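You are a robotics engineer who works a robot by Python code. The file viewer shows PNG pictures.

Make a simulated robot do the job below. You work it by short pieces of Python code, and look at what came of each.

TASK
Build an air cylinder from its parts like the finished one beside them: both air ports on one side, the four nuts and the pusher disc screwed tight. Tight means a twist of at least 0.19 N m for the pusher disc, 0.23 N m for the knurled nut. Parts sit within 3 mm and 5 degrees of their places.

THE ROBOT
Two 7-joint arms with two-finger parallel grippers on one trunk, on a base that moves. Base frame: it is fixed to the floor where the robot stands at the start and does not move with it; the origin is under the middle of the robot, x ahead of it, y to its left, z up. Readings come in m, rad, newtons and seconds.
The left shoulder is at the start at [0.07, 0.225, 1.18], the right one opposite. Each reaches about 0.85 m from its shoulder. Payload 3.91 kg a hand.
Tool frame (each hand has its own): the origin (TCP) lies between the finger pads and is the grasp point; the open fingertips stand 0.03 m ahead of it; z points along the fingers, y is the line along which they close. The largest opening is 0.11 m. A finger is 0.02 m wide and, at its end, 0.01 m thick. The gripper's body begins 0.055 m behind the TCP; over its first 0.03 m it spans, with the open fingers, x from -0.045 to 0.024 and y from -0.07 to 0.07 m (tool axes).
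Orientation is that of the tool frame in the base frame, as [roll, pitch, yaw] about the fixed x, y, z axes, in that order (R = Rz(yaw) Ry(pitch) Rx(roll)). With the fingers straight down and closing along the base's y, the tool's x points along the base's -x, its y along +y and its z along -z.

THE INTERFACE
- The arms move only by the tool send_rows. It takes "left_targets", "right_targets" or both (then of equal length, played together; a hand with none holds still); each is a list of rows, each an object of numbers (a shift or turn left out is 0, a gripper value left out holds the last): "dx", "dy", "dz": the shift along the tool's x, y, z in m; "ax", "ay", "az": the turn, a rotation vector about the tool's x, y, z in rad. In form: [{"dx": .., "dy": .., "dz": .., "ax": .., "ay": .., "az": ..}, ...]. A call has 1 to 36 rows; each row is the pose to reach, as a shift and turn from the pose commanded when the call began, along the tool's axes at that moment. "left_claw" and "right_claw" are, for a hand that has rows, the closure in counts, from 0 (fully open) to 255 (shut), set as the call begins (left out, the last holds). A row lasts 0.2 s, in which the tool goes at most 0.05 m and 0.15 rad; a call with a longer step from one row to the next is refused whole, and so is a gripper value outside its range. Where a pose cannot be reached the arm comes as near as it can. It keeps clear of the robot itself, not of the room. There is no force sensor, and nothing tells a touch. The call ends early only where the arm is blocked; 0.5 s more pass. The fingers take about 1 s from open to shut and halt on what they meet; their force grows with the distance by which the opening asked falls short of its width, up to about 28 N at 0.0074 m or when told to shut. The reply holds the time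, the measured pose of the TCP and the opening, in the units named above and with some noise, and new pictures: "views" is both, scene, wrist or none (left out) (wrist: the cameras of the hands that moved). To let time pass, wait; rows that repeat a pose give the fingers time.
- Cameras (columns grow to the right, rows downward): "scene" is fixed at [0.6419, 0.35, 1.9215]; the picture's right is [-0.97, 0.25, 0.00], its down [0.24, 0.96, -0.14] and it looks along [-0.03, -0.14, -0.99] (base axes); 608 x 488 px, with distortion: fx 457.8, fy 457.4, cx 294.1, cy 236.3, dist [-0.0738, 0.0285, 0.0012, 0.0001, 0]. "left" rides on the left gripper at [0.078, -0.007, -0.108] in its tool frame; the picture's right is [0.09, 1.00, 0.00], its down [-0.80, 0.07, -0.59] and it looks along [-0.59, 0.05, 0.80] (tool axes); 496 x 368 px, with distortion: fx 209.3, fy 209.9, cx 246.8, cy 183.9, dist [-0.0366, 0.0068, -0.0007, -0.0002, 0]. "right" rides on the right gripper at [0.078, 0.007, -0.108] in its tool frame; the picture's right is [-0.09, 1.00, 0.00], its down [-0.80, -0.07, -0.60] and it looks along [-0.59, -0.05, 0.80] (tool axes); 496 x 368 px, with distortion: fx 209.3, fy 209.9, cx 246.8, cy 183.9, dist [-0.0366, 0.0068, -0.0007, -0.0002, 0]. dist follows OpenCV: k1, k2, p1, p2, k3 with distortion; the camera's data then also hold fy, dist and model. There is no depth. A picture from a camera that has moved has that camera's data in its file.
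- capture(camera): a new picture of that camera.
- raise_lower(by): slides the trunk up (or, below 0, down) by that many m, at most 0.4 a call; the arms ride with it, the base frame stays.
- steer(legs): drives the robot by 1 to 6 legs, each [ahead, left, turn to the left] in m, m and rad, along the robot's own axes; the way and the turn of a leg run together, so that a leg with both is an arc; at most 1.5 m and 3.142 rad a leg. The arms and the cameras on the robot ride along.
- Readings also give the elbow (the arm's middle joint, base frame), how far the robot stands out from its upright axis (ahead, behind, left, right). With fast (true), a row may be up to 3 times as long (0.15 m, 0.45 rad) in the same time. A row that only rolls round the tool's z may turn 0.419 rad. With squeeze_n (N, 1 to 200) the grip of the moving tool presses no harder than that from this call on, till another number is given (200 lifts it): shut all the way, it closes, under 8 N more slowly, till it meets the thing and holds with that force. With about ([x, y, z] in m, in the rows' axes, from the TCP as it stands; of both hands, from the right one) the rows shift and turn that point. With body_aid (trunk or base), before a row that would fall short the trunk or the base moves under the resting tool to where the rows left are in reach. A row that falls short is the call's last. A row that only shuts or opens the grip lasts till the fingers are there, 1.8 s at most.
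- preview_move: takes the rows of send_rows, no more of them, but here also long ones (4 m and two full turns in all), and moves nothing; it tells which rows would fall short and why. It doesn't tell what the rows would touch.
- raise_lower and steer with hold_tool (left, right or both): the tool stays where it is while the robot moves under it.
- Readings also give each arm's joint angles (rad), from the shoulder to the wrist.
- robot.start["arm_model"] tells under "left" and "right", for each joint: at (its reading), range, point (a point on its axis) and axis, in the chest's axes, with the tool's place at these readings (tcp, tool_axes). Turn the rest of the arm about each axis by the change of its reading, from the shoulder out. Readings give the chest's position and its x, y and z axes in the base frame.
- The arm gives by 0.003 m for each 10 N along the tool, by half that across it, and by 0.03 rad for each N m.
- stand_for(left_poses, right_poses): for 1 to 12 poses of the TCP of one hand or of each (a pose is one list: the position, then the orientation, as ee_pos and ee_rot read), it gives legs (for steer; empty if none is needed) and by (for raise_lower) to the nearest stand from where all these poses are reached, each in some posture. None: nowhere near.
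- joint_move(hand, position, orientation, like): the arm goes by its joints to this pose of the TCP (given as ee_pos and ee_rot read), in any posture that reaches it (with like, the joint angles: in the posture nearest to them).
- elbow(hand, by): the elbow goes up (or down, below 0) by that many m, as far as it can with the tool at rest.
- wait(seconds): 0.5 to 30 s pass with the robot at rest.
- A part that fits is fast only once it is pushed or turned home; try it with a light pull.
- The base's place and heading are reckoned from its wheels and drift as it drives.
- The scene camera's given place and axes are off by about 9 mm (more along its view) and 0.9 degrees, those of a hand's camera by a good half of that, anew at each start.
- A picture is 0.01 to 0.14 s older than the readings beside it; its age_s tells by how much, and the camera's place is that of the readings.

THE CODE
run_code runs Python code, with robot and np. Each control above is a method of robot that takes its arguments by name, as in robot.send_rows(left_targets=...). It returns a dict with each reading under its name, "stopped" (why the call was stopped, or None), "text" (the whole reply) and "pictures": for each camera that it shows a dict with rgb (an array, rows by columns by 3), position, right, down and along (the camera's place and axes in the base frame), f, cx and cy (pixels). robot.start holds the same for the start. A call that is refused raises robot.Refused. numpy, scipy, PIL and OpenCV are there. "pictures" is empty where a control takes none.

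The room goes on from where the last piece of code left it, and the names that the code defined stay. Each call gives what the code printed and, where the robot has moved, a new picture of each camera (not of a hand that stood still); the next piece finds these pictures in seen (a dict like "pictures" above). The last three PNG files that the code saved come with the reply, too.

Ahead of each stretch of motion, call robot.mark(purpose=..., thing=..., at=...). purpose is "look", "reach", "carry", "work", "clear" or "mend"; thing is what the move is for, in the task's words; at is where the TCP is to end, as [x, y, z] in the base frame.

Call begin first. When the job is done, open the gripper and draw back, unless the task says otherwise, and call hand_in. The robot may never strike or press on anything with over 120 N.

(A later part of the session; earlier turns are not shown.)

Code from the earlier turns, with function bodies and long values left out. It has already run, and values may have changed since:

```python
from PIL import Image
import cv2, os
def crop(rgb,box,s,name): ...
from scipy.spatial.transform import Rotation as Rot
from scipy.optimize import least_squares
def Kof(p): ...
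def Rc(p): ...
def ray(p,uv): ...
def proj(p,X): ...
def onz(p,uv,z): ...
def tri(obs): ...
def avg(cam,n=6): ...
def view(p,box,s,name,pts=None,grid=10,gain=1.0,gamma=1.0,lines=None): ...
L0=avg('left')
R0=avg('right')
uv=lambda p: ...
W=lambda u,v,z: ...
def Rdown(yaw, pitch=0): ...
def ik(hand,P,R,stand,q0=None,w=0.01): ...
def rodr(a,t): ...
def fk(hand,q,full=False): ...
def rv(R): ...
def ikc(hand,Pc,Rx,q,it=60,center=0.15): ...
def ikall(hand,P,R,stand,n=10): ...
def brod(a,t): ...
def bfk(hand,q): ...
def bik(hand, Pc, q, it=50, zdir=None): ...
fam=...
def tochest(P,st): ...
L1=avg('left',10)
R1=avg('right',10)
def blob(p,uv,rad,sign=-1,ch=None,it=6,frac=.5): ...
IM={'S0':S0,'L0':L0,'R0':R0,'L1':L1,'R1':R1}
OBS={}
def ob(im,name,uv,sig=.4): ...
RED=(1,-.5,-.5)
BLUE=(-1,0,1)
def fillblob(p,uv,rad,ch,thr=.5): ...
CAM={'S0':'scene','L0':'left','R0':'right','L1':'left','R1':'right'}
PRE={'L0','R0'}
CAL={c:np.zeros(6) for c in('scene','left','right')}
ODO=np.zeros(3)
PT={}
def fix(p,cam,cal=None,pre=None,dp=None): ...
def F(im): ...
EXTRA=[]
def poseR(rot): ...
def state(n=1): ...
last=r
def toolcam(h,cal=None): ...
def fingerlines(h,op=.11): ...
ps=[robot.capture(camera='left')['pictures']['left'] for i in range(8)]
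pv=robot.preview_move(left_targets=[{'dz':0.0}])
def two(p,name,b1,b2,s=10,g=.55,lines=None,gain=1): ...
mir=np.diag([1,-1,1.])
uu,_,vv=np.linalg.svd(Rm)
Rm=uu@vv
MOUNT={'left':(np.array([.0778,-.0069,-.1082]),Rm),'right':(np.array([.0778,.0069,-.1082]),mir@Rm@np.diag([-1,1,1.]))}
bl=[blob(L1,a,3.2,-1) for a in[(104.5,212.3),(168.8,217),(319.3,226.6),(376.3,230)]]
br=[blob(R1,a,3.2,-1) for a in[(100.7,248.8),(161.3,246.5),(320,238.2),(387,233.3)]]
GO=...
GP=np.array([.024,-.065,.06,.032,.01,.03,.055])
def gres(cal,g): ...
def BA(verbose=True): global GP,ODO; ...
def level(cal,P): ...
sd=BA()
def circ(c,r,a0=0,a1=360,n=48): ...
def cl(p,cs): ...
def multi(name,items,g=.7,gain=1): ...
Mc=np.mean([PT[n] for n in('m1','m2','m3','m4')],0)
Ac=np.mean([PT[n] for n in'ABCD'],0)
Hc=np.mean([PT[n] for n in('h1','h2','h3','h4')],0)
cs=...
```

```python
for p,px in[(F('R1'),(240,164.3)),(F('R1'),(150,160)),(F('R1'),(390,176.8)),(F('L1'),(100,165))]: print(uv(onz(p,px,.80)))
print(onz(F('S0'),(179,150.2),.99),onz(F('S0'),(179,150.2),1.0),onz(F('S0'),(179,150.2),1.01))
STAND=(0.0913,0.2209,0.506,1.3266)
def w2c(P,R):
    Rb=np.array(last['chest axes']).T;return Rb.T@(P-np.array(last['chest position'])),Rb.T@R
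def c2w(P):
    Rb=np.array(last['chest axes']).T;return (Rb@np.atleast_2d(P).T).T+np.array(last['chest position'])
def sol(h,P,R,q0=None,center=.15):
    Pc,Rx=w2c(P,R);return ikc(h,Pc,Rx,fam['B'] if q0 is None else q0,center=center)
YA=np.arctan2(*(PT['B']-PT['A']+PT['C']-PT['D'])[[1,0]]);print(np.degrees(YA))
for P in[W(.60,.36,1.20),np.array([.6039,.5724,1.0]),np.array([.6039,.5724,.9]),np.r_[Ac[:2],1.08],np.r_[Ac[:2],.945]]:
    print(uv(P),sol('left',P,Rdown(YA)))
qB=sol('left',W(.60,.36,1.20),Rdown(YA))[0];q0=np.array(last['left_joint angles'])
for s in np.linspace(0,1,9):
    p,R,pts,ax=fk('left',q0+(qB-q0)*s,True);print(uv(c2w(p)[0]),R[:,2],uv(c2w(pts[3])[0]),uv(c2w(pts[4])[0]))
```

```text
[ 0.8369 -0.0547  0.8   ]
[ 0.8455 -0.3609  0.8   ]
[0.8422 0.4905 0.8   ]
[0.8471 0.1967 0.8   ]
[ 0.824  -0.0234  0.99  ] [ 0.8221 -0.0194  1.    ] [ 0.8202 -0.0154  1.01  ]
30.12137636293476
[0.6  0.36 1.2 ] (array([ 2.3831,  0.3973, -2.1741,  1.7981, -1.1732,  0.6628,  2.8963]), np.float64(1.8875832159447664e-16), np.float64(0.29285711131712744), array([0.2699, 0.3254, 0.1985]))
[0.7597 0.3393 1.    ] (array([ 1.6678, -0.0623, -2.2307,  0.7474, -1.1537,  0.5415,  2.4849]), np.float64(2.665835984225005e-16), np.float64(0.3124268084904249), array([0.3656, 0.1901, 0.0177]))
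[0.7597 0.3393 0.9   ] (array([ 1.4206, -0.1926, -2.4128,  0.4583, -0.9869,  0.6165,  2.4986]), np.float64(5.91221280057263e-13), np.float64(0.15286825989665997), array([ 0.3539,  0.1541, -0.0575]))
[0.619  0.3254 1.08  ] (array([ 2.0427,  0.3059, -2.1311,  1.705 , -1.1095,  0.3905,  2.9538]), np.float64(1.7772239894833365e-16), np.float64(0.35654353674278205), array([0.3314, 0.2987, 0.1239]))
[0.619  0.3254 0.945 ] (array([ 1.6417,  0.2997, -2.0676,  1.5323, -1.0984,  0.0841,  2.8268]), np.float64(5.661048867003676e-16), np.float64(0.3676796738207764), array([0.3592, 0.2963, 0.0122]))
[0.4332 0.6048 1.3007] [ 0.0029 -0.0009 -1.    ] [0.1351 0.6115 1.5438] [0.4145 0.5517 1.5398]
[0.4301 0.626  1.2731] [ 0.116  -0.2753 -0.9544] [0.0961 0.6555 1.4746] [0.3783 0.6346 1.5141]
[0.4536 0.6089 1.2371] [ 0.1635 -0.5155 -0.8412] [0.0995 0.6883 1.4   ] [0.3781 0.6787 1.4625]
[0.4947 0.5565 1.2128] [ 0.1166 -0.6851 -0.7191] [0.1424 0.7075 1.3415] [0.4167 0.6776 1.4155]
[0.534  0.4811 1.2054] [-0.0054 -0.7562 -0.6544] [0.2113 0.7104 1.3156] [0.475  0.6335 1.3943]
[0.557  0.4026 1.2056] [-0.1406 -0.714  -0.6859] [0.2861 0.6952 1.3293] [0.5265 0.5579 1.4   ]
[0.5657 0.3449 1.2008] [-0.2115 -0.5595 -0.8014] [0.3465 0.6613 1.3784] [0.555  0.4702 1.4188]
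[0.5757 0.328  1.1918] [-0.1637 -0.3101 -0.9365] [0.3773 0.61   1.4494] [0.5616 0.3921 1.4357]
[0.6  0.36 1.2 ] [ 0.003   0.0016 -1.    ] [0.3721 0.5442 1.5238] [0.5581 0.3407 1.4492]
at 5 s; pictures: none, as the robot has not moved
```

```python
def eul(R): return [float(a) for a in Rot.from_matrix(R).as_euler('xyz')]
CMD={}
def tcp(h,p=None):
    p=robot.capture(camera=h)['pictures'][h] if p is None else p
    uu,_,vv=np.linalg.svd(Rc(p));R=(uu@vv)@MOUNT[h][1].T
    return np.array(p['position'])-R@MOUNT[h][0],R
def yawof(R): return np.degrees(np.arctan2(-R[1,0],-R[0,0]))
def show(r,hs=('left','right')):
    print('t',r['time_s'],'stopped',r['stopped'],'chest z',r['chest position'][2])
    for h in hs:
        P,R=tcp(h);print(h,'tcp',P,'read',r[h+'_ee_pos'],'yaw',yawof(R).round(2),'z',R[:,2],'open',r[h+'_opening'],'q',r[h+'_joint angles'])
        if h in CMD: print('   err mm',((P-CMD[h][0])*1000).round(2),'rot',rv(R@CMD[h][1].T).round(4))
YB=np.radians(20)
P=W(.61,.35,1.16);R=Rdown(YB);qB=sol('left',P,R)[0]
robot.mark(purpose='reach',thing='barrel',at=[0.604,0.572,0.90])
last=robot.joint_move(hand='left',position=[float(a) for a in P],orientation=eul(R),like=[float(a) for a in qB]);CMD['left']=(P,R)
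print(last['text']);show(last,['left'])
```

```text
time_s: 10.2
left_ee_pos: [0.4589, 0.5329, 1.1604]
left_ee_rot: [-3.141, 0.002, -2.792]
left_opening: 0.11
left_joint angles: [2.232, 0.401, -2.108, 1.775, -1.201, 0.534, 2.723]
left_elbow: [0.1888, 0.6436, 1.4917]
right_ee_pos: [0.5307, 0.1241, 1.3124]
right_ee_rot: [-3.141, -0.003, -2.636]
right_opening: 0.1102
right_joint angles: [0.155, 2.482, 0.337, 2.155, -1.302, 1.0, 2.395]
right_elbow: [0.327, -0.1129, 1.5685]
trunk travel left (down, up): [-0.823, 0.117]
robot x, y, heading: [0.0892, 0.2181, 0.508]
stands out: [0.525, 0.265, 0.398, 0.482]
chest position: [0.0907, 0.2182, 1.3278]
chest axes: [[0.8749, 0.4844, -0.0032], [-0.4844, 0.8749, 0.0006], [0.0031, 0.001, 1.0]]
t 10.2 stopped None chest z 1.3278
left tcp [0.4584 0.5306 1.1605] read [0.4589, 0.5329, 1.1604] yaw 20.08 z [ 0.0037 -0.0003 -1.    ] open 0.11 q [2.232, 0.401, -2.108, 1.775, -1.201, 0.534, 2.723]
   err mm [-0.71 -2.18  0.45] rot [-0.0003 -0.0037  0.0014]
at 10 s; pictures: scene, right, left
```

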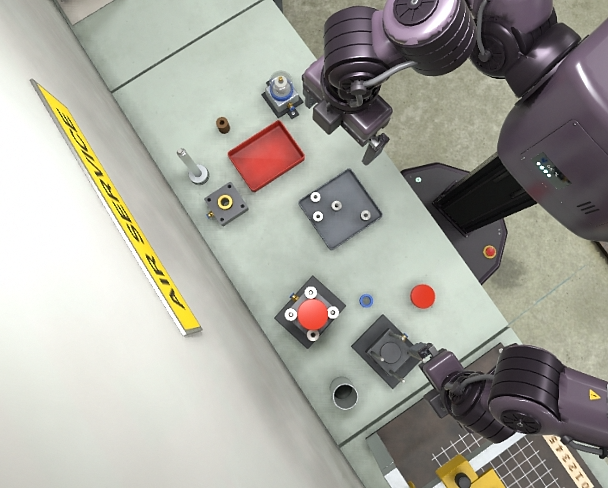

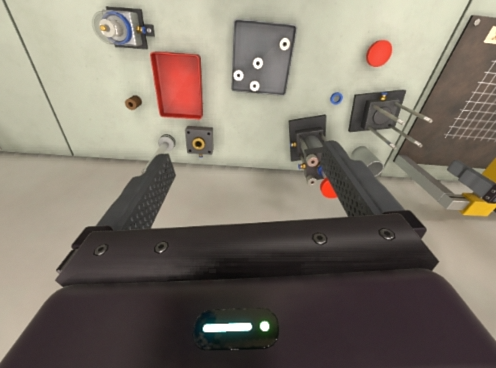

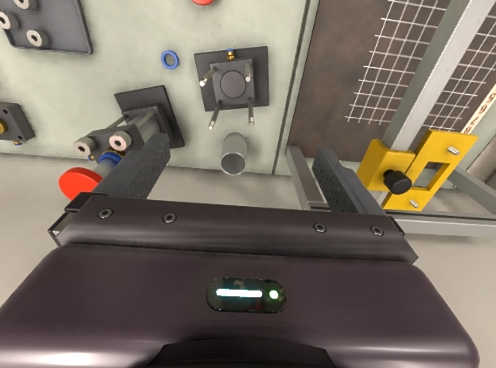

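```python
print(tcp('left',seen['left'])[0],tcp('left')[0],tcp('right',seen['right'])[0],tcp('right')[0])
L2=avg('left',8);IM['L2']=L2;CAM['L2']='left';R2=avg('right',8);IM['R2']=R2;CAM['R2']='right'
f=F('L2')
names=[n for n in PT]
view(L2,(185,35,285,185),7,'a.png',pts=proj(f,[PT[n] for n in names]),gamma=.7)
view(L2,(0,0,200,205),5,'b.png',pts=proj(f,[PT[n] for n in names]),gamma=.7)
for n in names: print(n,proj(f,PT[n])[0].round(1),end='; ')
```

```text
[0.4584 0.5306 1.1605] [0.4584 0.5306 1.1605] [0.5317 0.1237 1.3134] [0.5317 0.1237 1.3134]
A [201.3  82.4]; B [209.5 126.6]; C [250.7 123. ]; D [247.3  78.2]; boss [232.5  83.8]; c1 [194.5  53.5]; c2 [267.   45.9]; c3 [205.5 110.5]; c4 [268.2 105.2]; disc [201.6 -19.1]; h1 [-23.5 108.2]; h2 [ -6.2 134.5]; h3 [ 20.  136.7]; h4 [  5.3 110.7]; k1 [114.8  93.5]; k2 [162.5  84.8]; k3 [183.4 146.2]; k4 [141.4 152.1]; m1 [ 82.4 147.4]; m2 [118.4 141.6]; m3 [136.4 175. ]; m4 [103.6 179.4]; n1 [ 1.9 19.2]; n2 [34.5 37.4]; n3 [20.5 -1.3]; n4 [ 45.1 -36. ]; ring [170.1  59.1]; scr [347.5 -73.5];
at 10 s; pictures: a.png, b.png
```

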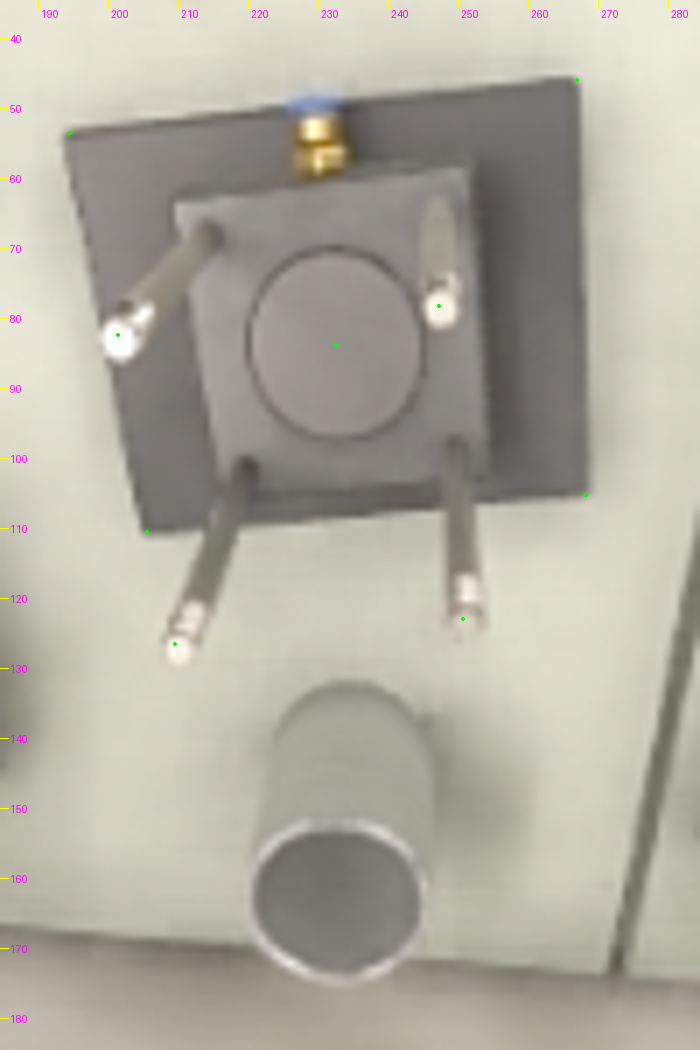

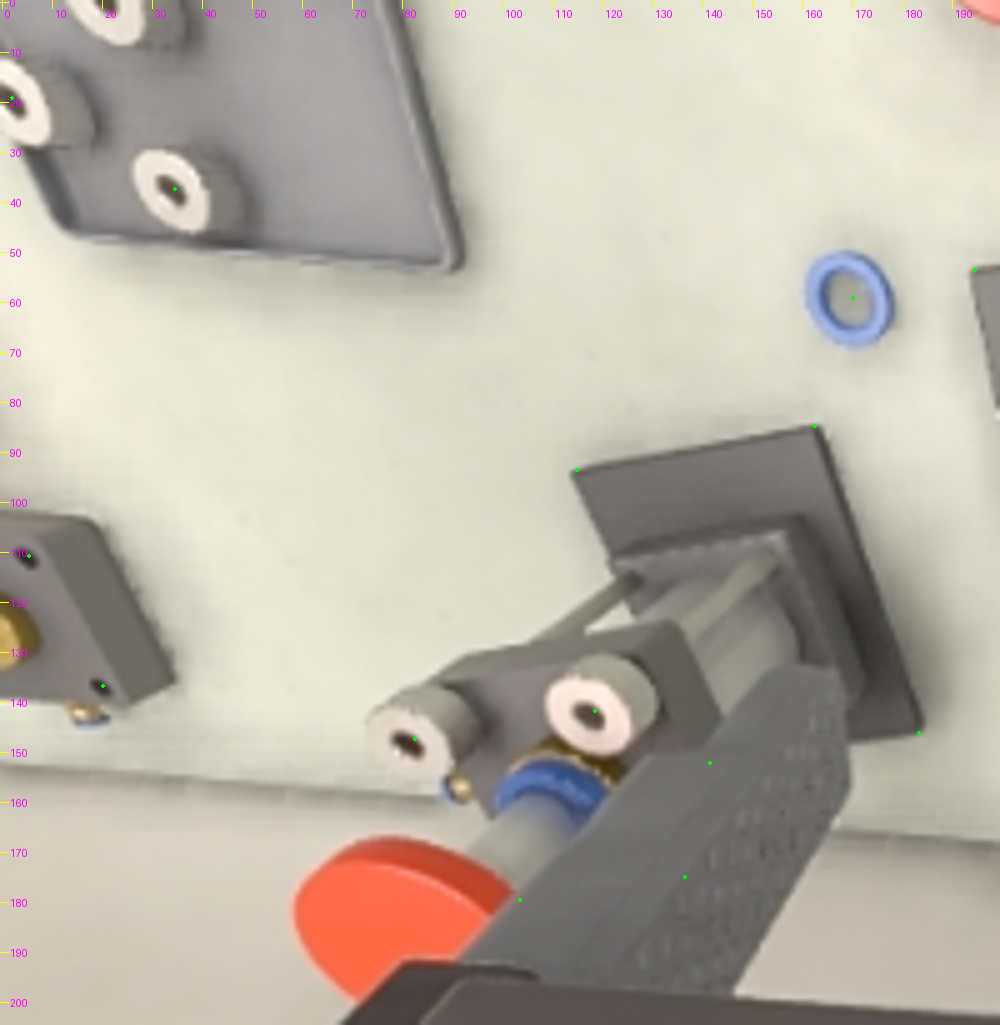

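```python
def fitcirc(p,c,r,mode='edge',sign=0,arcs=((0,360),),ch=None,w=2.5,fixr=False,it=3,n=72,ret=False):
    # horizontal circle at height c[2]; sign=+1: brighter outside ; ridge sign=+1: bright line
    g=p['rgb'].astype(np.float32);g=g.mean(2) if ch is None else g@np.array(ch,np.float32)
    c=np.array(c,float);a=np.radians(np.concatenate([np.arange(a0,a1,360/n) for a0,a1 in arcs]));D=np.stack([np.cos(a),np.sin(a),0*a],1);T=np.stack([-np.sin(a),np.cos(a),0*a],1)
    for k in range(it):
        q=proj(p,c+r*D);t=proj(p,c+r*D+1e-4*T)-q;t/=np.linalg.norm(t,axis=1)[:,None];nn=np.stack([t[:,1],-t[:,0]],1)
        nn*=np.sign(((proj(p,c+(r+1e-4)*D)-q)*nn).sum(1))[:,None]
        ww=w if k==0 else max(1.2,w/2);s=np.arange(-ww-1,ww+1.01,.1)
        prof=0
        for o in(-.7,0,.7):
            XY=q[:,None]+nn[:,None]*s[None,:,None]+o*t[:,None];prof=prof+cv2.remap(g,XY[...,0].astype(np.float32),XY[...,1].astype(np.float32),cv2.INTER_CUBIC)/3
        if mode=='edge':
            d=prof[:,16:-4]-prof[:,4:-16]
        else: d=prof[:,10:-10]-(prof[:,20:]+prof[:,:-20])/2
        d=abs(d) if sign==0 else d*sign
        j=d.argmax(1);st=d.max(1);ss=s[10:-10];wt=np.clip(d-.6*st[:,None],0,None)*(abs(ss[None]-ss[j][:,None])<1);off=(wt*ss).sum(1)/np.maximum(wt.sum(1),1e-9)
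        ok=(st>max(2,.25*np.median(st)))&(j>0)&(j<len(ss)-1);E=q+nn*off[:,None]
        def f(x): return ((proj(p,np.r_[x[:2],c[2]]+(r if fixr else x[2])*D)-E)*nn).sum(1)[ok]
        so=least_squares(f,[c[0],c[1],r],x_scale=.001,loss='cauchy',f_scale=.25);c[:2]=so.x[:2];r=r if fixr else so.x[2]
    o=(c,round(float(r),5),round(float(np.median(abs(so.fun))),2),int(ok.sum()))
    return o+(E[ok],) if ret else o
def obc(im,name,fit,sig=.25): ob(im,name,proj(F(im),fit[0])[0],sig);print(im,name,fit)
for n,a in dict(A=(201.7,83.0),B=(209.9,127.5),C=(251.0,123.9),D=(247.4,78.7),c1=(193.6,53.6),c2=(267.2,45.7),c3=(204.8,110.8),c4=(268.7,105.0),k1=(113.6,94.1),k2=(162.4,85.0),k3=(183.8,146.2)).items(): ob('L2',n,a,.5)
for n,a in dict(n2=(33.7,37.4),h3=(19.7,136.9),h4=(4.8,110.9),m1=(80.9,148.3),m2=(117.4,142.4)).items(): ob('L2',n,blob(L2,a,4.2),.3)
ob('L2','ring',fillblob(L2,(169.4,59.3),14,BLUE),.3)
for (i,n) in list(OBS):
    if i=='R1' and n[0] in'nh': ob('R2',n,blob(R2,proj(F('R2'),PT[n])[0],3.),.25)
ob('R2','ring',fillblob(R2,(336,98),10,BLUE),.3);ob('R2','disc',blob(R2,(379,53),20,1,RED),.5)
obc('L2','boss',fitcirc(F('L2'),PT['boss'],.024,'ridge',-1),.4)
bt=np.array([.6039,.5724,.8953])
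obc('L2','bt',fitcirc(F('L2'),bt,.026,'ridge',1));obc('S0','bt',fitcirc(F('S0'),bt,.026,'ridge',1));obc('R1','bt',fitcirc(F('R1'),bt,.026,'ridge',1,fixr=True,arcs=((40,230),)),.5)
sd=BA()
for n in PT: print(n,PT[n],sd.get(n))
```

```text
L2 boss (array([0.4761, 0.513 , 0.8451]), 0.02387, 0.07, 72)
L2 bt (array([0.6063, 0.5719, 0.8953]), 0.02652, 0.08, 72)
S0 bt (array([0.6041, 0.5721, 0.8953]), 0.02652, 0.06, 72)
R1 bt (array([0.6042, 0.5738, 0.8953]), 0.026, 0.11, 37)
scene [-0.0027  0.0023 -0.0029  0.001  -0.0189 -0.0033] sd [0.0036 0.0032 0.0017 0.003  0.0035 0.0015]
left [ 0.002   0.0043  0.0005 -0.003   0.0055 -0.0032] sd [0.0002 0.0007 0.0011 0.0027 0.0013 0.0008]
right [-0.     -0.0012  0.0042 -0.0015  0.0069 -0.0011] sd [0.0002 0.0007 0.0011 0.0023 0.0013 0.0008]
odo [ 0.002   0.0011 -0.0045] GP [ 0.0237 -0.063   0.0452  0.0248  0.0095  0.0299  0.0551] cost 33.92387848680394 188 grip rms 0.5575399555069236
L0 rms 0.21 {}
L1 rms 0.31 {}
L2 rms 0.2 {}
R0 rms 0.21 {}
R1 rms 0.25 {'A': [1.0, 0.4], 'B': [0.1, 0.9]}
R2 rms 0.08 {}
S0 rms 0.15 {}
A [0.4659 0.4726 0.9778] [0.0008 0.0006 0.0017]
B [0.5179 0.5024 0.9779] [0.0009 0.0007 0.0017]
C [0.4874 0.5542 0.978 ] [0.0009 0.0007 0.0017]
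D [0.436  0.5241 0.978 ] [0.0008 0.0006 0.0017]
boss [0.4769 0.5135 0.8472] [0.0011 0.0008 0.0023]
c1 [0.4662 0.4272 0.8092] [0.0011 0.0008 0.0023]
c2 [0.396  0.5461 0.8122] [0.0011 0.0008 0.0023]
c3 [0.559  0.4816 0.8127] [0.0013 0.0009 0.0027]
c4 [0.4889 0.5999 0.8156] [0.0013 0.001  0.0031]
disc [0.363  0.4094 0.8212] [0.0011 0.0008 0.0021]
h1 [0.7524 0.0358 0.8331] [0.0012 0.001  0.002 ]
h2 [0.8085 0.0561 0.8331] [0.0013 0.001  0.002 ]
h3 [0.7883 0.1122 0.8332] [0.0013 0.0009 0.002 ]
h4 [0.7323 0.092  0.8331] [0.0012 0.0009 0.002 ]
k1 [0.6074 0.2952 0.8095] [0.0012 0.0009 0.002 ]
k2 [0.5464 0.3853 0.8123] [0.0012 0.0008 0.0023]
k3 [0.6613 0.462  0.8147] [0.0016 0.001  0.0029]
k4 [0.7207 0.3721 0.8163] [0.0015 0.0012 0.0026]
m1 [0.6255 0.3371 0.9906] [0.0009 0.0006 0.0016]
m2 [0.5923 0.3868 0.9905] [0.0009 0.0006 0.0016]
m3 [0.6418 0.4202 0.9905] [0.0012 0.0009 0.0017]
m4 [0.6752 0.3707 0.9905] [0.0011 0.0008 0.0017]
n1 [0.5536 0.1115 0.8254] [0.001  0.0008 0.0016]
n2 [0.5595 0.1601 0.8254] [0.001  0.0008 0.0016]
n3 [0.5087 0.145  0.8253] [0.001  0.0008 0.0016]
n4 [0.4457 0.1857 0.8253] [0.001  0.0007 0.0016]
ring [0.4959 0.3865 0.8064] [0.0011 0.0007 0.0019]
scr [0.2117 0.582  0.8086] [0.0014 0.0011 0.0036]
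bt [0.6051 0.5718 0.9004] [0.0011 0.0008 0.0021]
at 10 s; pictures: none, as the robot has not moved
```

```python
from scipy.spatial.transform import Slerp
def plan(h,wps,v=.22,wmax=.6,rad=.03,start=None,minrows=2):
    # wps: list of (P,R); rounded polyline, smooth speed; returns list of poses
    P0,R0_=CMD[h] if start is None else start
    Ps=[P0]+[np.array(w[0],float) for w in wps];Rs=[R0_]+[w[1] for w in wps]
    seg=[max(np.linalg.norm(Ps[i+1]-Ps[i])/v,np.linalg.norm(rv(Rs[i+1]@Rs[i].T))/wmax,1e-4) for i in range(len(wps))]
    T=np.r_[0,np.cumsum(seg)];sl=Slerp(T,Rot.from_matrix(np.array(Rs)));Ps=np.array(Ps)
    def pos(t):
        for i in range(1,len(T)-1):
            b=min(rad/v,seg[i-1]/2,seg[i]/2)
            if abs(t-T[i])<b:
                a0=Ps[i]-(Ps[i]-Ps[i-1])*b/seg[i-1];a1=Ps[i]+(Ps[i+1]-Ps[i])*b/seg[i];s=(t-T[i]+b)/(2*b);return (1-s)**2*a0+2*s*(1-s)*Ps[i]+s*s*a1
        return np.array([np.interp(t,T,Ps[:,k]) for k in range(3)])
    n=max(minrows,int(np.ceil(T[-1]/.2+2)));k=np.arange(n)+.5;vel=np.minimum(1,np.minimum(k/2,(n-k)/2));s=np.cumsum(vel)/vel.sum()*T[-1];s=np.minimum(s,T[-1])
    return [(pos(t),sl(t).as_matrix()) for t in s]
def torows(h,poses):
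    P0,R0_=CMD[h];rows=[];prev=np.zeros(3)
    for P,R in poses:
        d=R0_.T@(P-P0);a=rv(R0_.T@R);n=np.linalg.norm(a)
        if n>1e-6:
            alt=a*(1-2*np.pi/n)
            if np.linalg.norm(alt-prev)<np.linalg.norm(a-prev): a=alt
        prev=a;rows.append(dict(zip(('dx','dy','dz','ax','ay','az'),[float(x) for x in np.r_[d,a]])))
    return rows
def play(h,poses,claw=None,check=True,quiet=False,**kw):
    global last
    for i in range(0,len(poses),36):
        ch=poses[i:i+36];rows=torows(h,ch)
        if check and i==0:
            pv=robot.preview_move(**{h+'_targets':rows})
            if 'every row is in reach' not in pv['text']: print('PREVIEW:',pv['text']);return None
        a={h+'_targets':rows};a.update(kw)
        if claw is not None: a[h+'_claw']=int(claw)
        last=robot.send_rows(**a);CMD[h]=ch[-1]
        if last['stopped']: print('STOPPED',last['text']);break
    if not quiet: show(last,[h])
    return last
def go(h,wps,claw=None,v=.22,wmax=.6,rad=.03,**kw): return play(h,plan(h,wps,v,wmax,rad),claw,**kw)
def grip(h,claw,n=1,**kw): return play(h,[CMD[h]]*n,claw,check=False,**kw)
def cnt(op): return int(round(255*(1-op/.11)))
def at(P): return [round(float(a),4) for a in P]
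b=PT['bt'];R=Rdown(YB)
robot.mark(purpose='reach',thing='barrel',at=at([b[0],b[1],.905]))
go('left',[(np.r_[b[:2],1.03]+[0,.002,0],R),(np.r_[b[:2],.905]+[0,.002,0],R)],claw=cnt(.085),v=.2,rad=.05)
```

```text
t 13.5 stopped None chest z 1.3274
left tcp [0.6044 0.5714 0.9043] read [0.6055, 0.5726, 0.9055] yaw 19.98 z [ 0.0002 -0.001  -1.    ] open 0.085 q [1.433, -0.176, -2.365, 0.473, -1.018, 0.581, 2.29]
   err mm [-0.7  -2.46 -0.72] rot [-0.001  -0.0002 -0.0003]
at 14 s; pictures: scene, left
```

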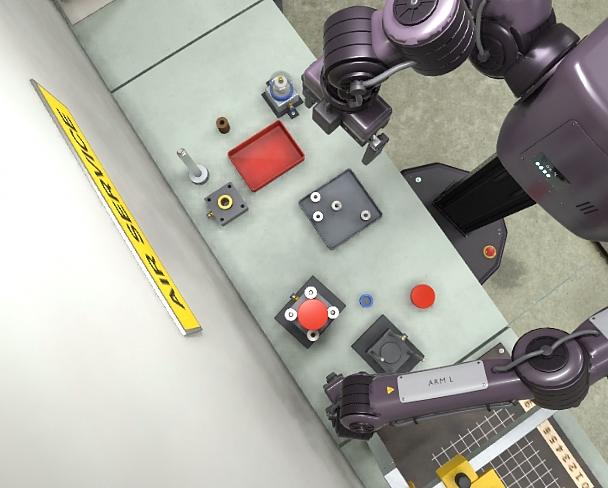

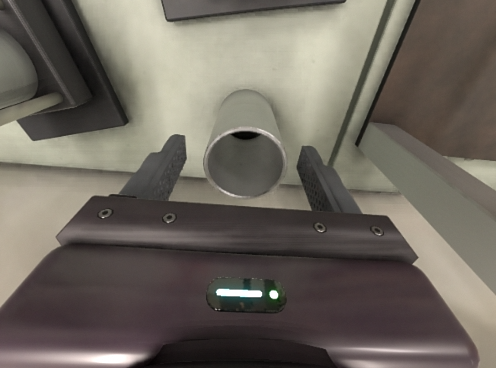

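```python
L3=avg('left',5);IM['L3']=L3;CAM['L3']='left';f=F('L3')
for z in(.897,.90,.903):
    print(fitcirc(f,np.r_[b[:2],z],.0264,'ridge',1))
print(fitcirc(f,np.r_[b[:2],.802],.028,'edge',0,arcs=((135,265),)))
view(L3,(190,80,300,205),8,'a.png',lines=cl(f,[(*b[:2],.90,.025),(*b[:2],.90,.028),(*b[:2],.802,.028)]),gamma=.7)
print([ (n,proj(f,PT[n])[0].round(1)) for n in('c3','c4','k3','k4')])
```

```text
(array([0.6039, 0.5725, 0.897 ]), 0.02674, 0.22, 55)
(array([0.6033, 0.571 , 0.9   ]), 0.02601, 0.39, 43)
(array([0.6045, 0.572 , 0.903 ]), 0.02712, 0.51, 26)
(array([0.6022, 0.5716, 0.802 ]), 0.0271, 0.11, 25)
[('c3', array([163.7,  23.1])), ('c4', array([345.3,   2. ])), ('k3', array([121.4, 128.2])), ('k4', array([ 27.8, 143.6]))]
at 14 s; pictures: a.png
```

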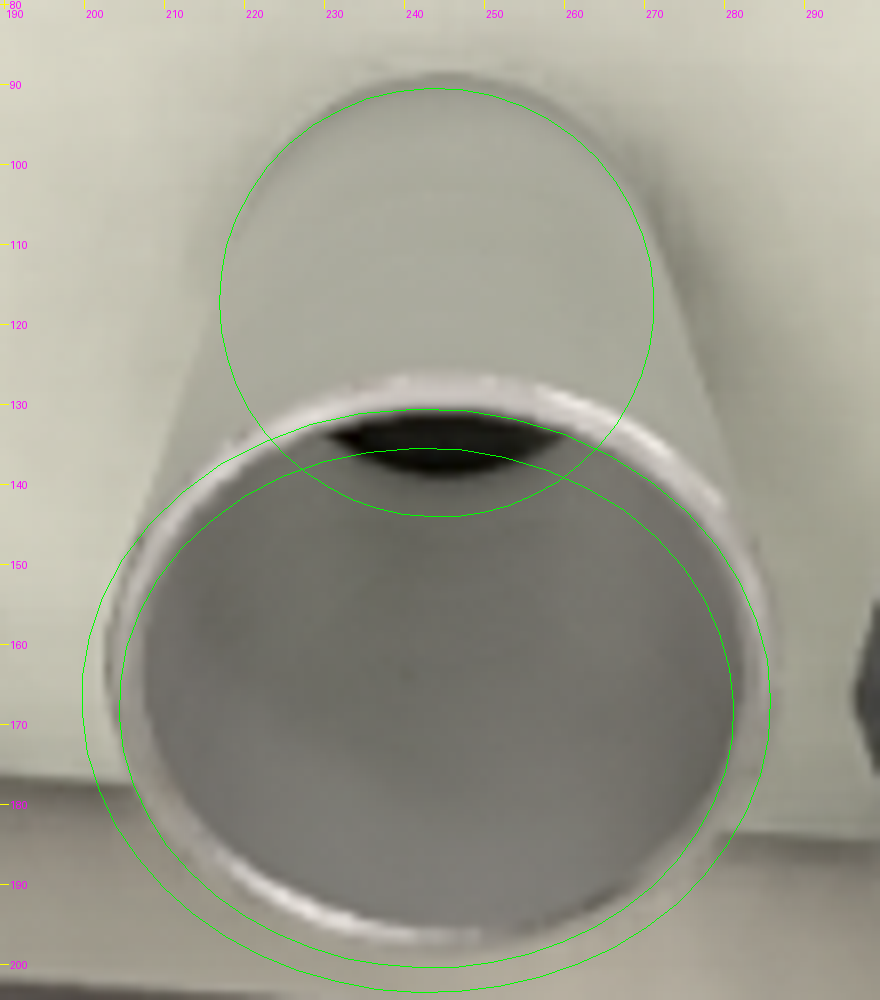

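```python
c0=onz(f,(244.5,165.3),.897)
for z in(.894,.897,.90):
    c0=onz(f,(244.5,165.3),z);print(fitcirc(f,c0,.025,'edge',1,w=3))
ft=fitcirc(f,onz(f,(244.5,165.3),.897),.025,'edge',1,w=3);obc('L3','bt',ft)
two(L3,'a.png',(150,0,190,35),(100,105,140,140),s=12,g=.7);two(L3,'b.png',(325,0,365,35),(10,120,50,155),s=12,g=.7)
for im in('L2','S0'): print(im,fitcirc(F(im),np.r_[ft[0][:2],.897],.025,'edge',1))
```

```text
(array([0.6042, 0.573 , 0.894 ]), 0.02556, 0.25, 64)
(array([0.6025, 0.5722, 0.897 ]), 0.02492, 0.26, 64)
(array([0.6008, 0.5714, 0.9   ]), 0.02429, 0.26, 64)
L3 bt (array([0.6025, 0.5722, 0.897 ]), 0.02492, 0.26, 64)
L2 (array([0.607, 0.572, 0.897]), 0.02479, 0.09, 72)
S0 (array([0.605 , 0.5728, 0.897 ]), 0.02494, 0.06, 72)
at 14 s; pictures: a.png, b.png
```

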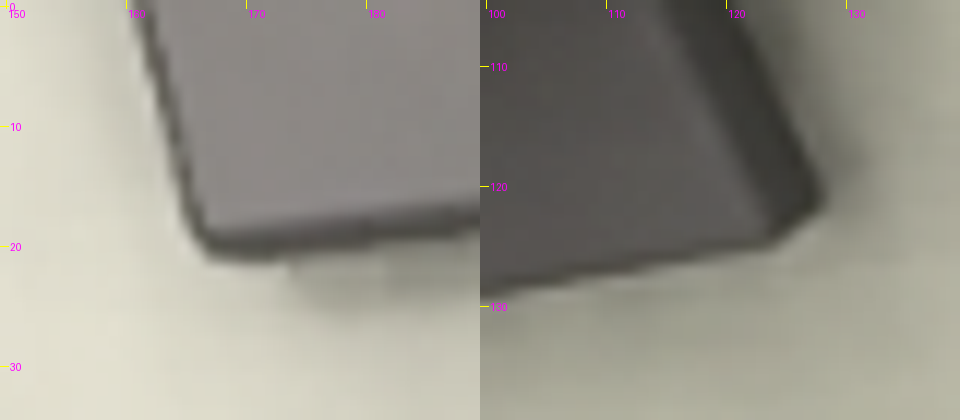

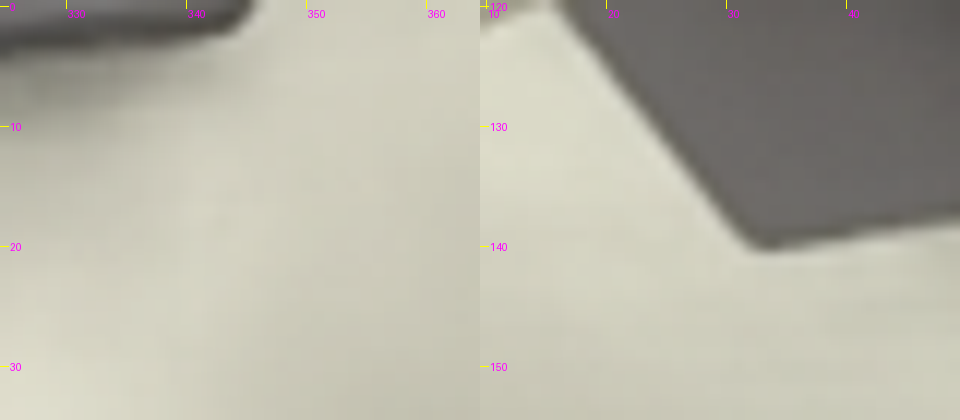

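```python
ob('L3','c3',(166.6,18.9),.6);ob('L3','k3',(123.4,124.9),.5);ob('L3','k4',(32.8,140.8),.5)
def level(cal,P):
    r=[]
    for grp,s in((['n1','n2','n3','n4'],.0004),(['h1','h2','h3','h4'],.0004),(['m1','m2','m3','m4'],.0004),(['A','B','C','D'],.0004),(['c1','c2','c3','c4','k1','k2','k3','k4'],.002)):
        z=np.array([P[n][2] for n in grp]);r+=list((z-z.mean())/s)
    return np.array(r)
EXTRA[:]=[level]
sd=BA()
for n in PT: print(n,PT[n],sd.get(n))
```

```text
scene [-0.0067  0.0053 -0.0033  0.0046 -0.0136 -0.0053] sd [0.0035 0.003  0.0016 0.0027 0.0031 0.0014]
left [ 0.0017  0.0056  0.0007  0.0052  0.008  -0.0033] sd [0.0002 0.0006 0.0011 0.0014 0.001  0.0008]
right [ 0.0001 -0.0001  0.0044  0.005   0.0065 -0.0019] sd [0.0002 0.0006 0.0011 0.0012 0.0011 0.0008]
odo [ 0.0017 -0.0007 -0.0041] GP [ 0.0223 -0.0625  0.0458  0.0251  0.0095  0.0299  0.0551] cost 45.33842131651777 204 grip rms 0.4952072649863094
L0 rms 0.17 {}
L1 rms 0.37 {'c4': [0.8, 0.0]}
L2 rms 0.22 {}
L3 rms 0.18 {}
R0 rms 0.31 {}
R1 rms 0.27 {'A': [1.0, 0.5], 'B': [0.2, 1.1]}
R2 rms 0.08 {}
S0 rms 0.15 {}
A [0.4643 0.4723 0.9765] [0.0007 0.0006 0.0016]
B [0.5163 0.5022 0.9766] [0.0008 0.0006 0.0016]
C [0.4856 0.5541 0.9766] [0.0008 0.0006 0.0016]
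D [0.4343 0.5239 0.9766] [0.0007 0.0006 0.0016]
boss [0.4743 0.513  0.8453] [0.0008 0.0007 0.0022]
c1 [0.4632 0.4264 0.8084] [0.0008 0.0007 0.002 ]
c2 [0.3929 0.5455 0.8104] [0.0008 0.0007 0.002 ]
c3 [0.5558 0.4815 0.8096] [0.0006 0.0005 0.0018]
c4 [0.4861 0.6    0.8111] [0.001  0.0009 0.0024]
disc [0.3601 0.4084 0.8205] [0.0008 0.0007 0.002 ]
h1 [0.751  0.0344 0.8297] [0.001  0.0009 0.0018]
h2 [0.8072 0.0548 0.8297] [0.0011 0.0009 0.0018]
h3 [0.7869 0.1111 0.8297] [0.001  0.0008 0.0017]
h4 [0.7308 0.0907 0.8297] [0.0009 0.0008 0.0017]
k1 [0.6049 0.2943 0.8074] [0.0009 0.0007 0.0018]
k2 [0.5438 0.3845 0.81  ] [0.0009 0.0007 0.002 ]
k3 [0.6591 0.4617 0.8103] [0.001  0.0007 0.0019]
k4 [0.7193 0.373  0.8105] [0.001  0.0008 0.0016]
m1 [0.6245 0.3368 0.9885] [0.0008 0.0006 0.0015]
m2 [0.5913 0.3865 0.9884] [0.0009 0.0006 0.0015]
m3 [0.6404 0.4202 0.9883] [0.0011 0.0008 0.0016]
m4 [0.6739 0.3706 0.9882] [0.001  0.0007 0.0015]
n1 [0.5513 0.1102 0.8237] [0.0007 0.0006 0.0015]
n2 [0.5572 0.1589 0.8237] [0.0007 0.0006 0.0015]
n3 [0.5063 0.1438 0.8237] [0.0007 0.0006 0.0015]
n4 [0.4431 0.1846 0.8237] [0.0007 0.0006 0.0015]
ring [0.4931 0.3856 0.8045] [0.0007 0.0005 0.0018]
scr [0.2084 0.581  0.8093] [0.0011 0.001  0.0035]
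bt [0.6029 0.5722 0.8969] [0.0008 0.0005 0.0018]
at 14 s; pictures: none, as the robot has not moved
```

```python
robot.mark(purpose='reach',thing='barrel',at=at(CMD['left'][0]))
grip('left',255)
for i in range(4):
    last=robot.wait(seconds=.5);P,R=tcp('left');print(P,last['left_ee_pos'],rv(R@CMD['left'][1].T),rv(poseR(last['left_ee_rot'])@CMD['left'][1].T),last['left_opening'],last['chest position'],last['left_joint angles'])
```

```text
t 15.1 stopped None chest z 1.3274
left tcp [0.6061 0.5719 0.9044] read [0.6056, 0.5728, 0.9054] yaw 19.94 z [-0.0029  0.0017 -1.    ] open 0.0547 q [1.428, -0.182, -2.368, 0.461, -1.023, 0.588, 2.283]
   err mm [ 1.   -1.92 -0.65] rot [ 0.0017  0.0029 -0.0011]
[0.606  0.572  0.9043] [0.6055, 0.5729, 0.9054] [ 0.0006  0.0025 -0.001 ] [-0.0009  0.0007 -0.0015] 0.0547 [0.0924, 0.2165, 1.3274] [1.428, -0.18, -2.368, 0.461, -1.021, 0.588, 2.283]
[0.606  0.572  0.9044] [0.6055, 0.5729, 0.9054] [ 0.0006  0.0024 -0.0009] [-0.0009  0.0007 -0.0015] 0.0547 [0.0924, 0.2164, 1.3274] [1.428, -0.18, -2.368, 0.461, -1.021, 0.588, 2.283]
[0.606  0.572  0.9043] [0.6055, 0.5729, 0.9054] [ 0.0007  0.0025 -0.0009] [-0.0009  0.0007 -0.0015] 0.0547 [0.0924, 0.2164, 1.3274] [1.428, -0.18, -2.368, 0.461, -1.021, 0.588, 2.283]
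[0.606  0.572  0.9043] [0.6055, 0.5729, 0.9054] [ 0.0007  0.0025 -0.0009] [-0.0009  0.0007 -0.0015] 0.0547 [0.0924, 0.2164, 1.3274] [1.428, -0.18, -2.368, 0.461, -1.021, 0.588, 2.283]
at 17 s; pictures: scene, left
```

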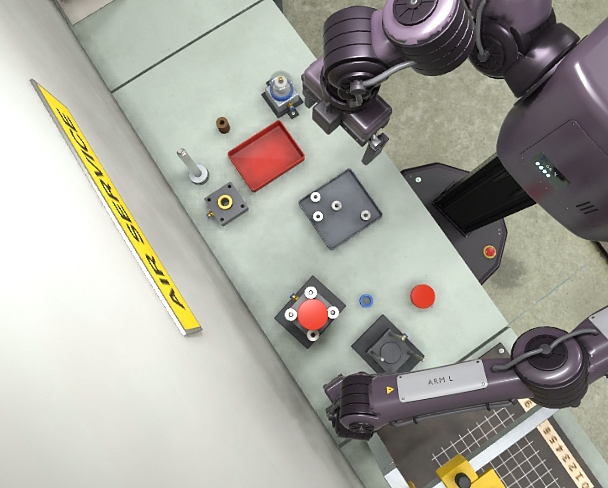

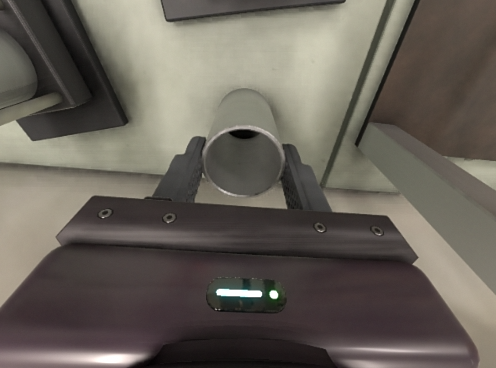

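```python
L4=avg('left',5)
def track(pa,pb,pts,win=21):
    a=cv2.cvtColor(pa['rgb'],cv2.COLOR_RGB2GRAY);b_=cv2.cvtColor(pb['rgb'],cv2.COLOR_RGB2GRAY)
    p0=np.array(pts,np.float32).reshape(-1,1,2);p1,st,er=cv2.calcOpticalFlowPyrLK(a,b_,p0,None,winSize=(win,win),maxLevel=1,criteria=(3,60,1e-4));return (p1-p0)[:,0]
pts=[(166,19),(123,125),(33,140),(370,125),(104.6,212.5),(320,226)]
print(track(L3,L4,pts))
f3=F('L3');f4=fix(L4,'left')
print(proj(f4,[PT[n] for n in('c3','k3','k4')])-proj(f3,[PT[n] for n in('c3','k3','k4')]))
for k in ('position','right','down','along'): print(L3[k],L4[k])
```

```text
[[ -0.4429   0.1301]
 [ -0.1898   0.1762]
 [ -0.2763   0.2464]
 [ -0.3195   0.0498]
 [ -0.0057  -0.0156]
 [-22.8186   0.0323]]
[[-0.6144 -2.4676]
 [-0.7402 -1.3715]
 [-1.3196 -1.0456]]
[0.5336 0.5384 1.0125] [0.5355 0.5389 1.0127]
[-0.4226  0.9063 -0.0009] [-0.4221  0.9065  0.0018]
[0.7289 0.3404 0.5939] [0.7307 0.3391 0.5926]
[ 0.5386  0.2505 -0.8046] [ 0.5366  0.2514 -0.8055]
at 17 s; pictures: none, as the robot has not moved
```

```python
RAW={k:dict(v) for k,v in IM.items()}
EE={'L0':([0.348,0.3756,1.1513],[-3.14,0.001,3.141]),'R0':([0.3422,-0.296,1.1631],[-3.141,-0.002,3.141]),'L1':([0.2071,0.7157,1.3005],[-3.138,-0.002,-2.635]),'R1':([0.5302,0.1269,1.3139],[-3.138,-0.001,-2.636]),
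'L2':([0.4589,0.5329,1.1604],[-3.141,0.002,-2.792]),'R2':([0.5307,0.1241,1.3124],[-3.141,-0.003,-2.636]),'L3':([0.6055,0.5726,0.9055],last['left_ee_rot'])}
def blend(p,h,ee,w):
    P,R=tcp(h,p);P2=np.array(ee[0]);R2=poseR(ee[1]);P=P+(P2-P)*w;R=cv2.Rodrigues(rv(R2@R.T)*w)[0]@R
    q=dict(p);Rq=R@MOUNT[h][1];q.update(position=P+R@MOUNT[h][0],right=Rq[:,0],down=Rq[:,1],along=Rq[:,2],P=P,R=R);return q
for k in EE:
    P,R=tcp(CAM[k],RAW[k]);print(k,(R.T@(np.array(EE[k][0])-P)*1000).round(1),(rv(R.T@poseR(EE[k][1]))*1000).round(1))
import inspect
for w in(0,.5,1):
    for k in EE: IM[k]=blend(RAW[k],CAM[k],EE[k],w)
    print('w',w);BA()
```

```text
L0 [-1.7 -0.7  0.2] [ 0.9 -0.9  2.1]
R0 [ 1.1 -1.   0.3] [2.2 1.7 1.8]
L1 [ 0.2  0.6 -0. ] [1.2 0.4 0.4]
R1 [ 0.8  1.  -0.4] [ 0.  -1.2  0.7]
L2 [-1.3  2.   0.1] [-0.9  1.4  0.9]
R2 [0.7 0.9 1. ] [0.9 0.4 0.3]
L3 [-1.5  0.8 -1.2] [-0.4  0.8  1.1]
w 0
scene [-0.0067  0.0053 -0.0033  0.0046 -0.0136 -0.0053] sd [0.0035 0.003  0.0016 0.0027 0.0031 0.0014]
left [ 0.0017  0.0056  0.0007  0.0052  0.008  -0.0033] sd [0.0002 0.0006 0.0011 0.0014 0.001  0.0008]
right [ 0.0001 -0.0001  0.0044  0.005   0.0065 -0.0019] sd [0.0002 0.0006 0.0011 0.0012 0.0011 0.0008]
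odo [ 0.0017 -0.0007 -0.0041] GP [ 0.0223 -0.0625  0.0458  0.0251  0.0095  0.0299  0.0551] cost 45.33842131651732 204 grip rms 0.495207257519536
L0 rms 0.17 {}
L1 rms 0.37 {'c4': [0.8, 0.0]}
L2 rms 0.22 {}
L3 rms 0.18 {}
R0 rms 0.31 {}
R1 rms 0.27 {'A': [1.0, 0.5], 'B': [0.2, 1.1]}
R2 rms 0.08 {}
S0 rms 0.15 {}
w 0.5
scene [-0.0054  0.0058 -0.0035  0.0042 -0.0151 -0.0051] sd [0.0034 0.003  0.0016 0.0027 0.0031 0.0013]
left [ 0.0017  0.0053  0.0007  0.0035  0.0082 -0.0036] sd [0.0002 0.0006 0.0011 0.0014 0.001  0.0008]
right [ 0.0001 -0.0005  0.0044  0.0025  0.0069 -0.0012] sd [0.0002 0.0006 0.0011 0.0012 0.0011 0.0008]
odo [ 0.0013  0.0005 -0.0032] GP [ 0.0225 -0.0624  0.0458  0.0251  0.0095  0.0299  0.0551] cost 42.52950656524507 204 grip rms 0.5206918040308144
L0 rms 0.18 {}
L1 rms 0.37 {'C': [0.6, 0.8], 'c4': [0.8, 0.1]}
L2 rms 0.22 {}
L3 rms 0.16 {}
R0 rms 0.32 {}
R1 rms 0.27 {'A': [1.0, 0.5], 'B': [0.2, 1.0]}
R2 rms 0.06 {}
S0 rms 0.14 {}
w 1
scene [-0.004   0.0062 -0.0038  0.0036 -0.0166 -0.0049] sd [0.0034 0.003  0.0016 0.0027 0.0031 0.0014]
left [ 0.0017  0.005   0.0007  0.0017  0.0083 -0.0039] sd [0.0002 0.0006 0.0011 0.0014 0.001  0.0008]
right [ 0.     -0.0008  0.0044 -0.      0.0073 -0.0006] sd [0.0002 0.0006 0.0011 0.0012 0.0011 0.0009]
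odo [ 0.0009  0.0017 -0.0024] GP [ 0.0227 -0.0624  0.0458  0.0251  0.0095  0.0299  0.055 ] cost 47.48792596264097 204 grip rms 0.5725048253443231
L0 rms 0.2 {}
L1 rms 0.39 {'C': [0.6, 0.9], 'c4': [0.9, 0.1]}
L2 rms 0.22 {}
L3 rms 0.15 {}
R0 rms 0.34 {'k1': [0.5, 0.9]}
R1 rms 0.28 {'A': [1.0, 0.6], 'B': [0.2, 1.0]}
R2 rms 0.07 {}
S0 rms 0.14 {}
at 17 s; pictures: none, as the robot has not moved
```

```python
DPS=np.r_[[.0005]*3,[.001]*3]
def BA(verbose=True,nfev=25):
    global ODO,GP
    names=sorted({n for i,n in OBS if sum(1 for j,m in OBS if m==n)>=2})
    for n in names:
        if n not in PT: PT[n]=tri([(F(i),OBS[i,m][0]) for i,m in OBS if m==n])[0]
    ims=sorted({i for i,n in OBS});hs=[i for i in ims if CAM[i]!='scene']
    x0=np.r_[CAL['scene'],CAL['left'],CAL['right'],ODO,GP,np.concatenate([PT[n] for n in names]),np.concatenate([DP.get(i,np.zeros(6)) for i in hs])]
    by={i:[n for n in names if (i,n) in OBS] for i in ims};npt=len(names)
    ou={i:np.array([OBS[i,n][0] for n in by[i]]) for i in ims};os_={i:np.array([OBS[i,n][1] for n in by[i]]) for i in ims}
    def un(x): return {'scene':x[:6],'left':x[6:12],'right':x[12:18]},x[18:21],x[21:28],dict(zip(names,x[28:28+3*npt].reshape(-1,3))),dict(zip(hs,x[28+3*npt:].reshape(-1,6)))
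    def f(x,det=False):
        cal,odo,g,P,dp=un(x);r=[];D={}
        for i in ims:
            if not by[i]: continue
            q=fix(IM[i],CAM[i],cal,odo if i in PRE else None,dp.get(i))
            e=proj(q,np.array([P[n] for n in by[i]]))-ou[i]
            D[i]=dict(zip(by[i],e));r.append((e/os_[i][:,None]).ravel())
        if det: return D
        r+=[cal['scene']/np.r_[[.012]*3,[.016]*3],cal['left']/np.r_[[.004]*3,[.009]*3],cal['right']/np.r_[[.004]*3,[.009]*3],odo/[.01,.01,.02],gres(cal,g)]
        r+=[dp[i]/DPS for i in hs]
        r+=[np.atleast_1d(g_(cal,P)) for g_ in EXTRA]
        return np.concatenate(r)
    s=least_squares(f,x0,x_scale=.001,loss='soft_l1',f_scale=2,max_nfev=nfev,ftol=1e-4)
    cal,ODO,GP,P,dp=un(s.x);CAL.update(cal);PT.update(P);DP.update(dp)
    sd=np.sqrt(np.diag(np.linalg.inv(s.jac.T@s.jac)))
    if verbose:
        for j,c in enumerate(CAL): print(c,CAL[c],'sd',sd[6*j:6*j+6])
        print('cost',round(s.cost,1),len(s.fun)-len(s.x),'grip rms',np.sqrt(np.mean(gres(cal,GP)**2)).round(2))
        for i,d in f(s.x,True).items():
            if verbose is True or i in verbose: print(i,'rms',np.sqrt(np.mean(np.square(list(d.values())))).round(2),(DP.get(i,np.zeros(6))*1000).round(1),{n:e.round(1).tolist() for n,e in d.items() if abs(e).max()>.8})
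    return dict(zip(names,sd[28:28+3*npt].reshape(-1,3)))
DP={}
def F(im): return fix(IM[im],CAM[im],pre=ODO if im in PRE else None,dp=DP.get(im))
for k in EE: IM[k]=blend(RAW[k],CAM[k],EE[k],.5)
def snap(name,h,n=5):
    IM[name]=blend(avg(h,n),h,(last[h+'_ee_pos'],last[h+'_ee_rot']),.5);CAM[name]=h;return F(name)
def show(r,hs=('left','right')):
    print('t',r['time_s'],'stopped',r['stopped'],'chest',r['chest position'])
    for h in hs:
        q=blend(robot.capture(camera=h)['pictures'][h],h,(r[h+'_ee_pos'],r[h+'_ee_rot']),.5);P,R=q['P'],q['R']
        print(h,'tcp',P,'yaw',yawof(R).round(2),'open',r[h+'_opening'],'q',r[h+'_joint angles'])
        if h in CMD: print('   err mm',((P-CMD[h][0])*1000).round(2),'rot mrad',(rv(R@CMD[h][1].T)*1000).round(1))
def handcam(h,rgb):
    # camera in a frame fixed to the hand: origin TCP, x = -tool x, y = tool y, z up
    c=toolcam(h);D=np.diag([-1.,1,-1]);q=dict(c);q['rgb']=rgb['rgb'] if isinstance(rgb,dict) else rgb
    for k in('position','right','down','along'): q[k]=D@c[k]
    return q
def tcpof(im):
    # TCP pose that belongs to the refined camera pose of a picture
    f=F(im);c=toolcam(CAM[im]);R=Rc(f)@Rc(c).T;return f['position']-R@c['position'],R
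sd=BA()
for n in('A','B','C','D','boss','bt','ring'):print(n,PT[n],sd[n])
hc=handcam('left',L4);zt=PT['bt'][2]-tcpof('L3')[0][2];print(zt)
print(fitcirc(hc,onz(hc,(243,165.3),zt),.025,'edge',1,w=3),fitcirc(hc,[0,0,zt-.096],.0275,'edge',0,arcs=((115,245),),w=3,fixr=True))
b=PT['bt'];Ac=np.mean([PT[n] for n in'ABCD'],0);R=Rdown(YB)
tgt=np.r_[(Ac[:2]+PT['boss'][:2])/2+[.001,.0015],.960]
robot.mark(purpose='carry',thing='barrel',at=at(tgt))
p0=CMD['left'][0]
go('left',[(np.r_[p0[:2],1.115],R),(np.r_[tgt[:2],1.115],R),(tgt,R)],v=.18,rad=.025)
```

```text
scene [-0.0041  0.0053 -0.0032  0.0037 -0.0161 -0.0048] sd [0.0036 0.0031 0.0017 0.0029 0.0033 0.0015]
left [ 0.0018  0.0051  0.0007  0.0025  0.0077 -0.0033] sd [0.0002 0.0006 0.0011 0.0019 0.0012 0.0009]
right [ 0.0001 -0.0005  0.0044  0.0024  0.0068 -0.0012] sd [0.0002 0.0006 0.0011 0.0017 0.0013 0.0009]
cost 35.5 204 grip rms 0.51
L0 rms 0.18 [-0.1 -0.  -0.   0.   0.3  0. ] {}
L1 rms 0.33 [ 0.1  0.2  0.3 -0.2 -0.6  0.3] {}
L2 rms 0.19 [-0.4 -0.2 -0.7  0.2  0.7 -0.1] {}
L3 rms 0.12 [ 0.3 -0.1  0.2 -0.2 -0.3 -0.1] {}
R0 rms 0.3 [ 0.1  0.   0.1  0.2 -0.3 -0.4] {}
R1 rms 0.27 [-0.2  0.2  0.   0.5  0.7  0.1] {'A': [1.0, 0.5], 'B': [0.2, 1.0]}
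R2 rms 0.05 [ 0.1 -0.1  0.  -0.2 -0.4  0. ] {}
S0 rms 0.14 [0. 0. 0. 0. 0. 0.] {}
A [0.4646 0.4733 0.9772] [0.0008 0.0006 0.0016]
B [0.5164 0.5031 0.9773] [0.0009 0.0007 0.0016]
C [0.4859 0.5548 0.9774] [0.0008 0.0007 0.0016]
D [0.4346 0.5247 0.9774] [0.0007 0.0006 0.0016]
boss [0.4749 0.5139 0.8461] [0.0009 0.0007 0.0022]
bt [0.6033 0.5726 0.8982] [0.0009 0.0006 0.0018]
ring [0.4938 0.3867 0.8049] [0.0008 0.0006 0.0018]
-0.00688643773005615
(array([-0.0025, -0.0001, -0.0069]), 0.02479, 0.22, 61) (array([-0.0025, -0.0001, -0.1029]), 0.0275, 0.07, 24)
t 21.5 stopped None chest [0.0931, 0.2179, 1.3281]
left tcp [0.4746 0.5149 0.9603] yaw 19.89 open 0.0546 q [1.707, 0.309, -2.103, 1.574, -1.08, 0.124, 2.676]
   err mm [-1.47 -0.57  0.26] rot mrad [ 1.1  0.3 -1.9]
at 22 s; pictures: scene, left
```

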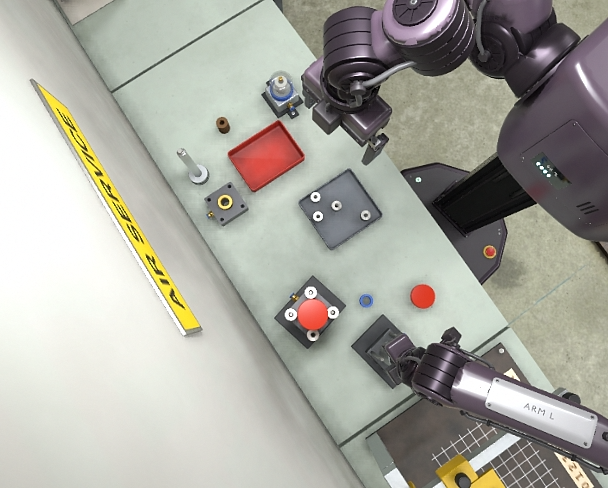

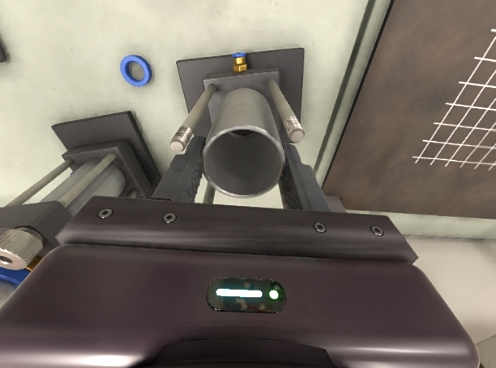

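```python
f=snap('L5','left')
view(f,(165,40,315,165),8,'a.png',gamma=.7,pts=proj(f,[PT[n] for n in('A','D','c1','c2')]),lines=cl(f,[(*PT['boss'],.024)]+[(*PT[n][:2],z,.004) for n in 'AD' for z in(.84,.9773)]))
hc=handcam('left',f)
print(fitcirc(hc,onz(hc,(243,165.3),zt),.025,'edge',1,w=3),fitcirc(hc,[-.0025,0,zt-.096],.0275,'edge',0,arcs=((115,245),),w=3,fixr=True))
```

```text
(array([-0.0025, -0.0001, -0.0069]), 0.02471, 0.12, 63) (array([-0.0025, -0.    , -0.1029]), 0.0275, 0.08, 25)
at 22 s; pictures: a.png
```

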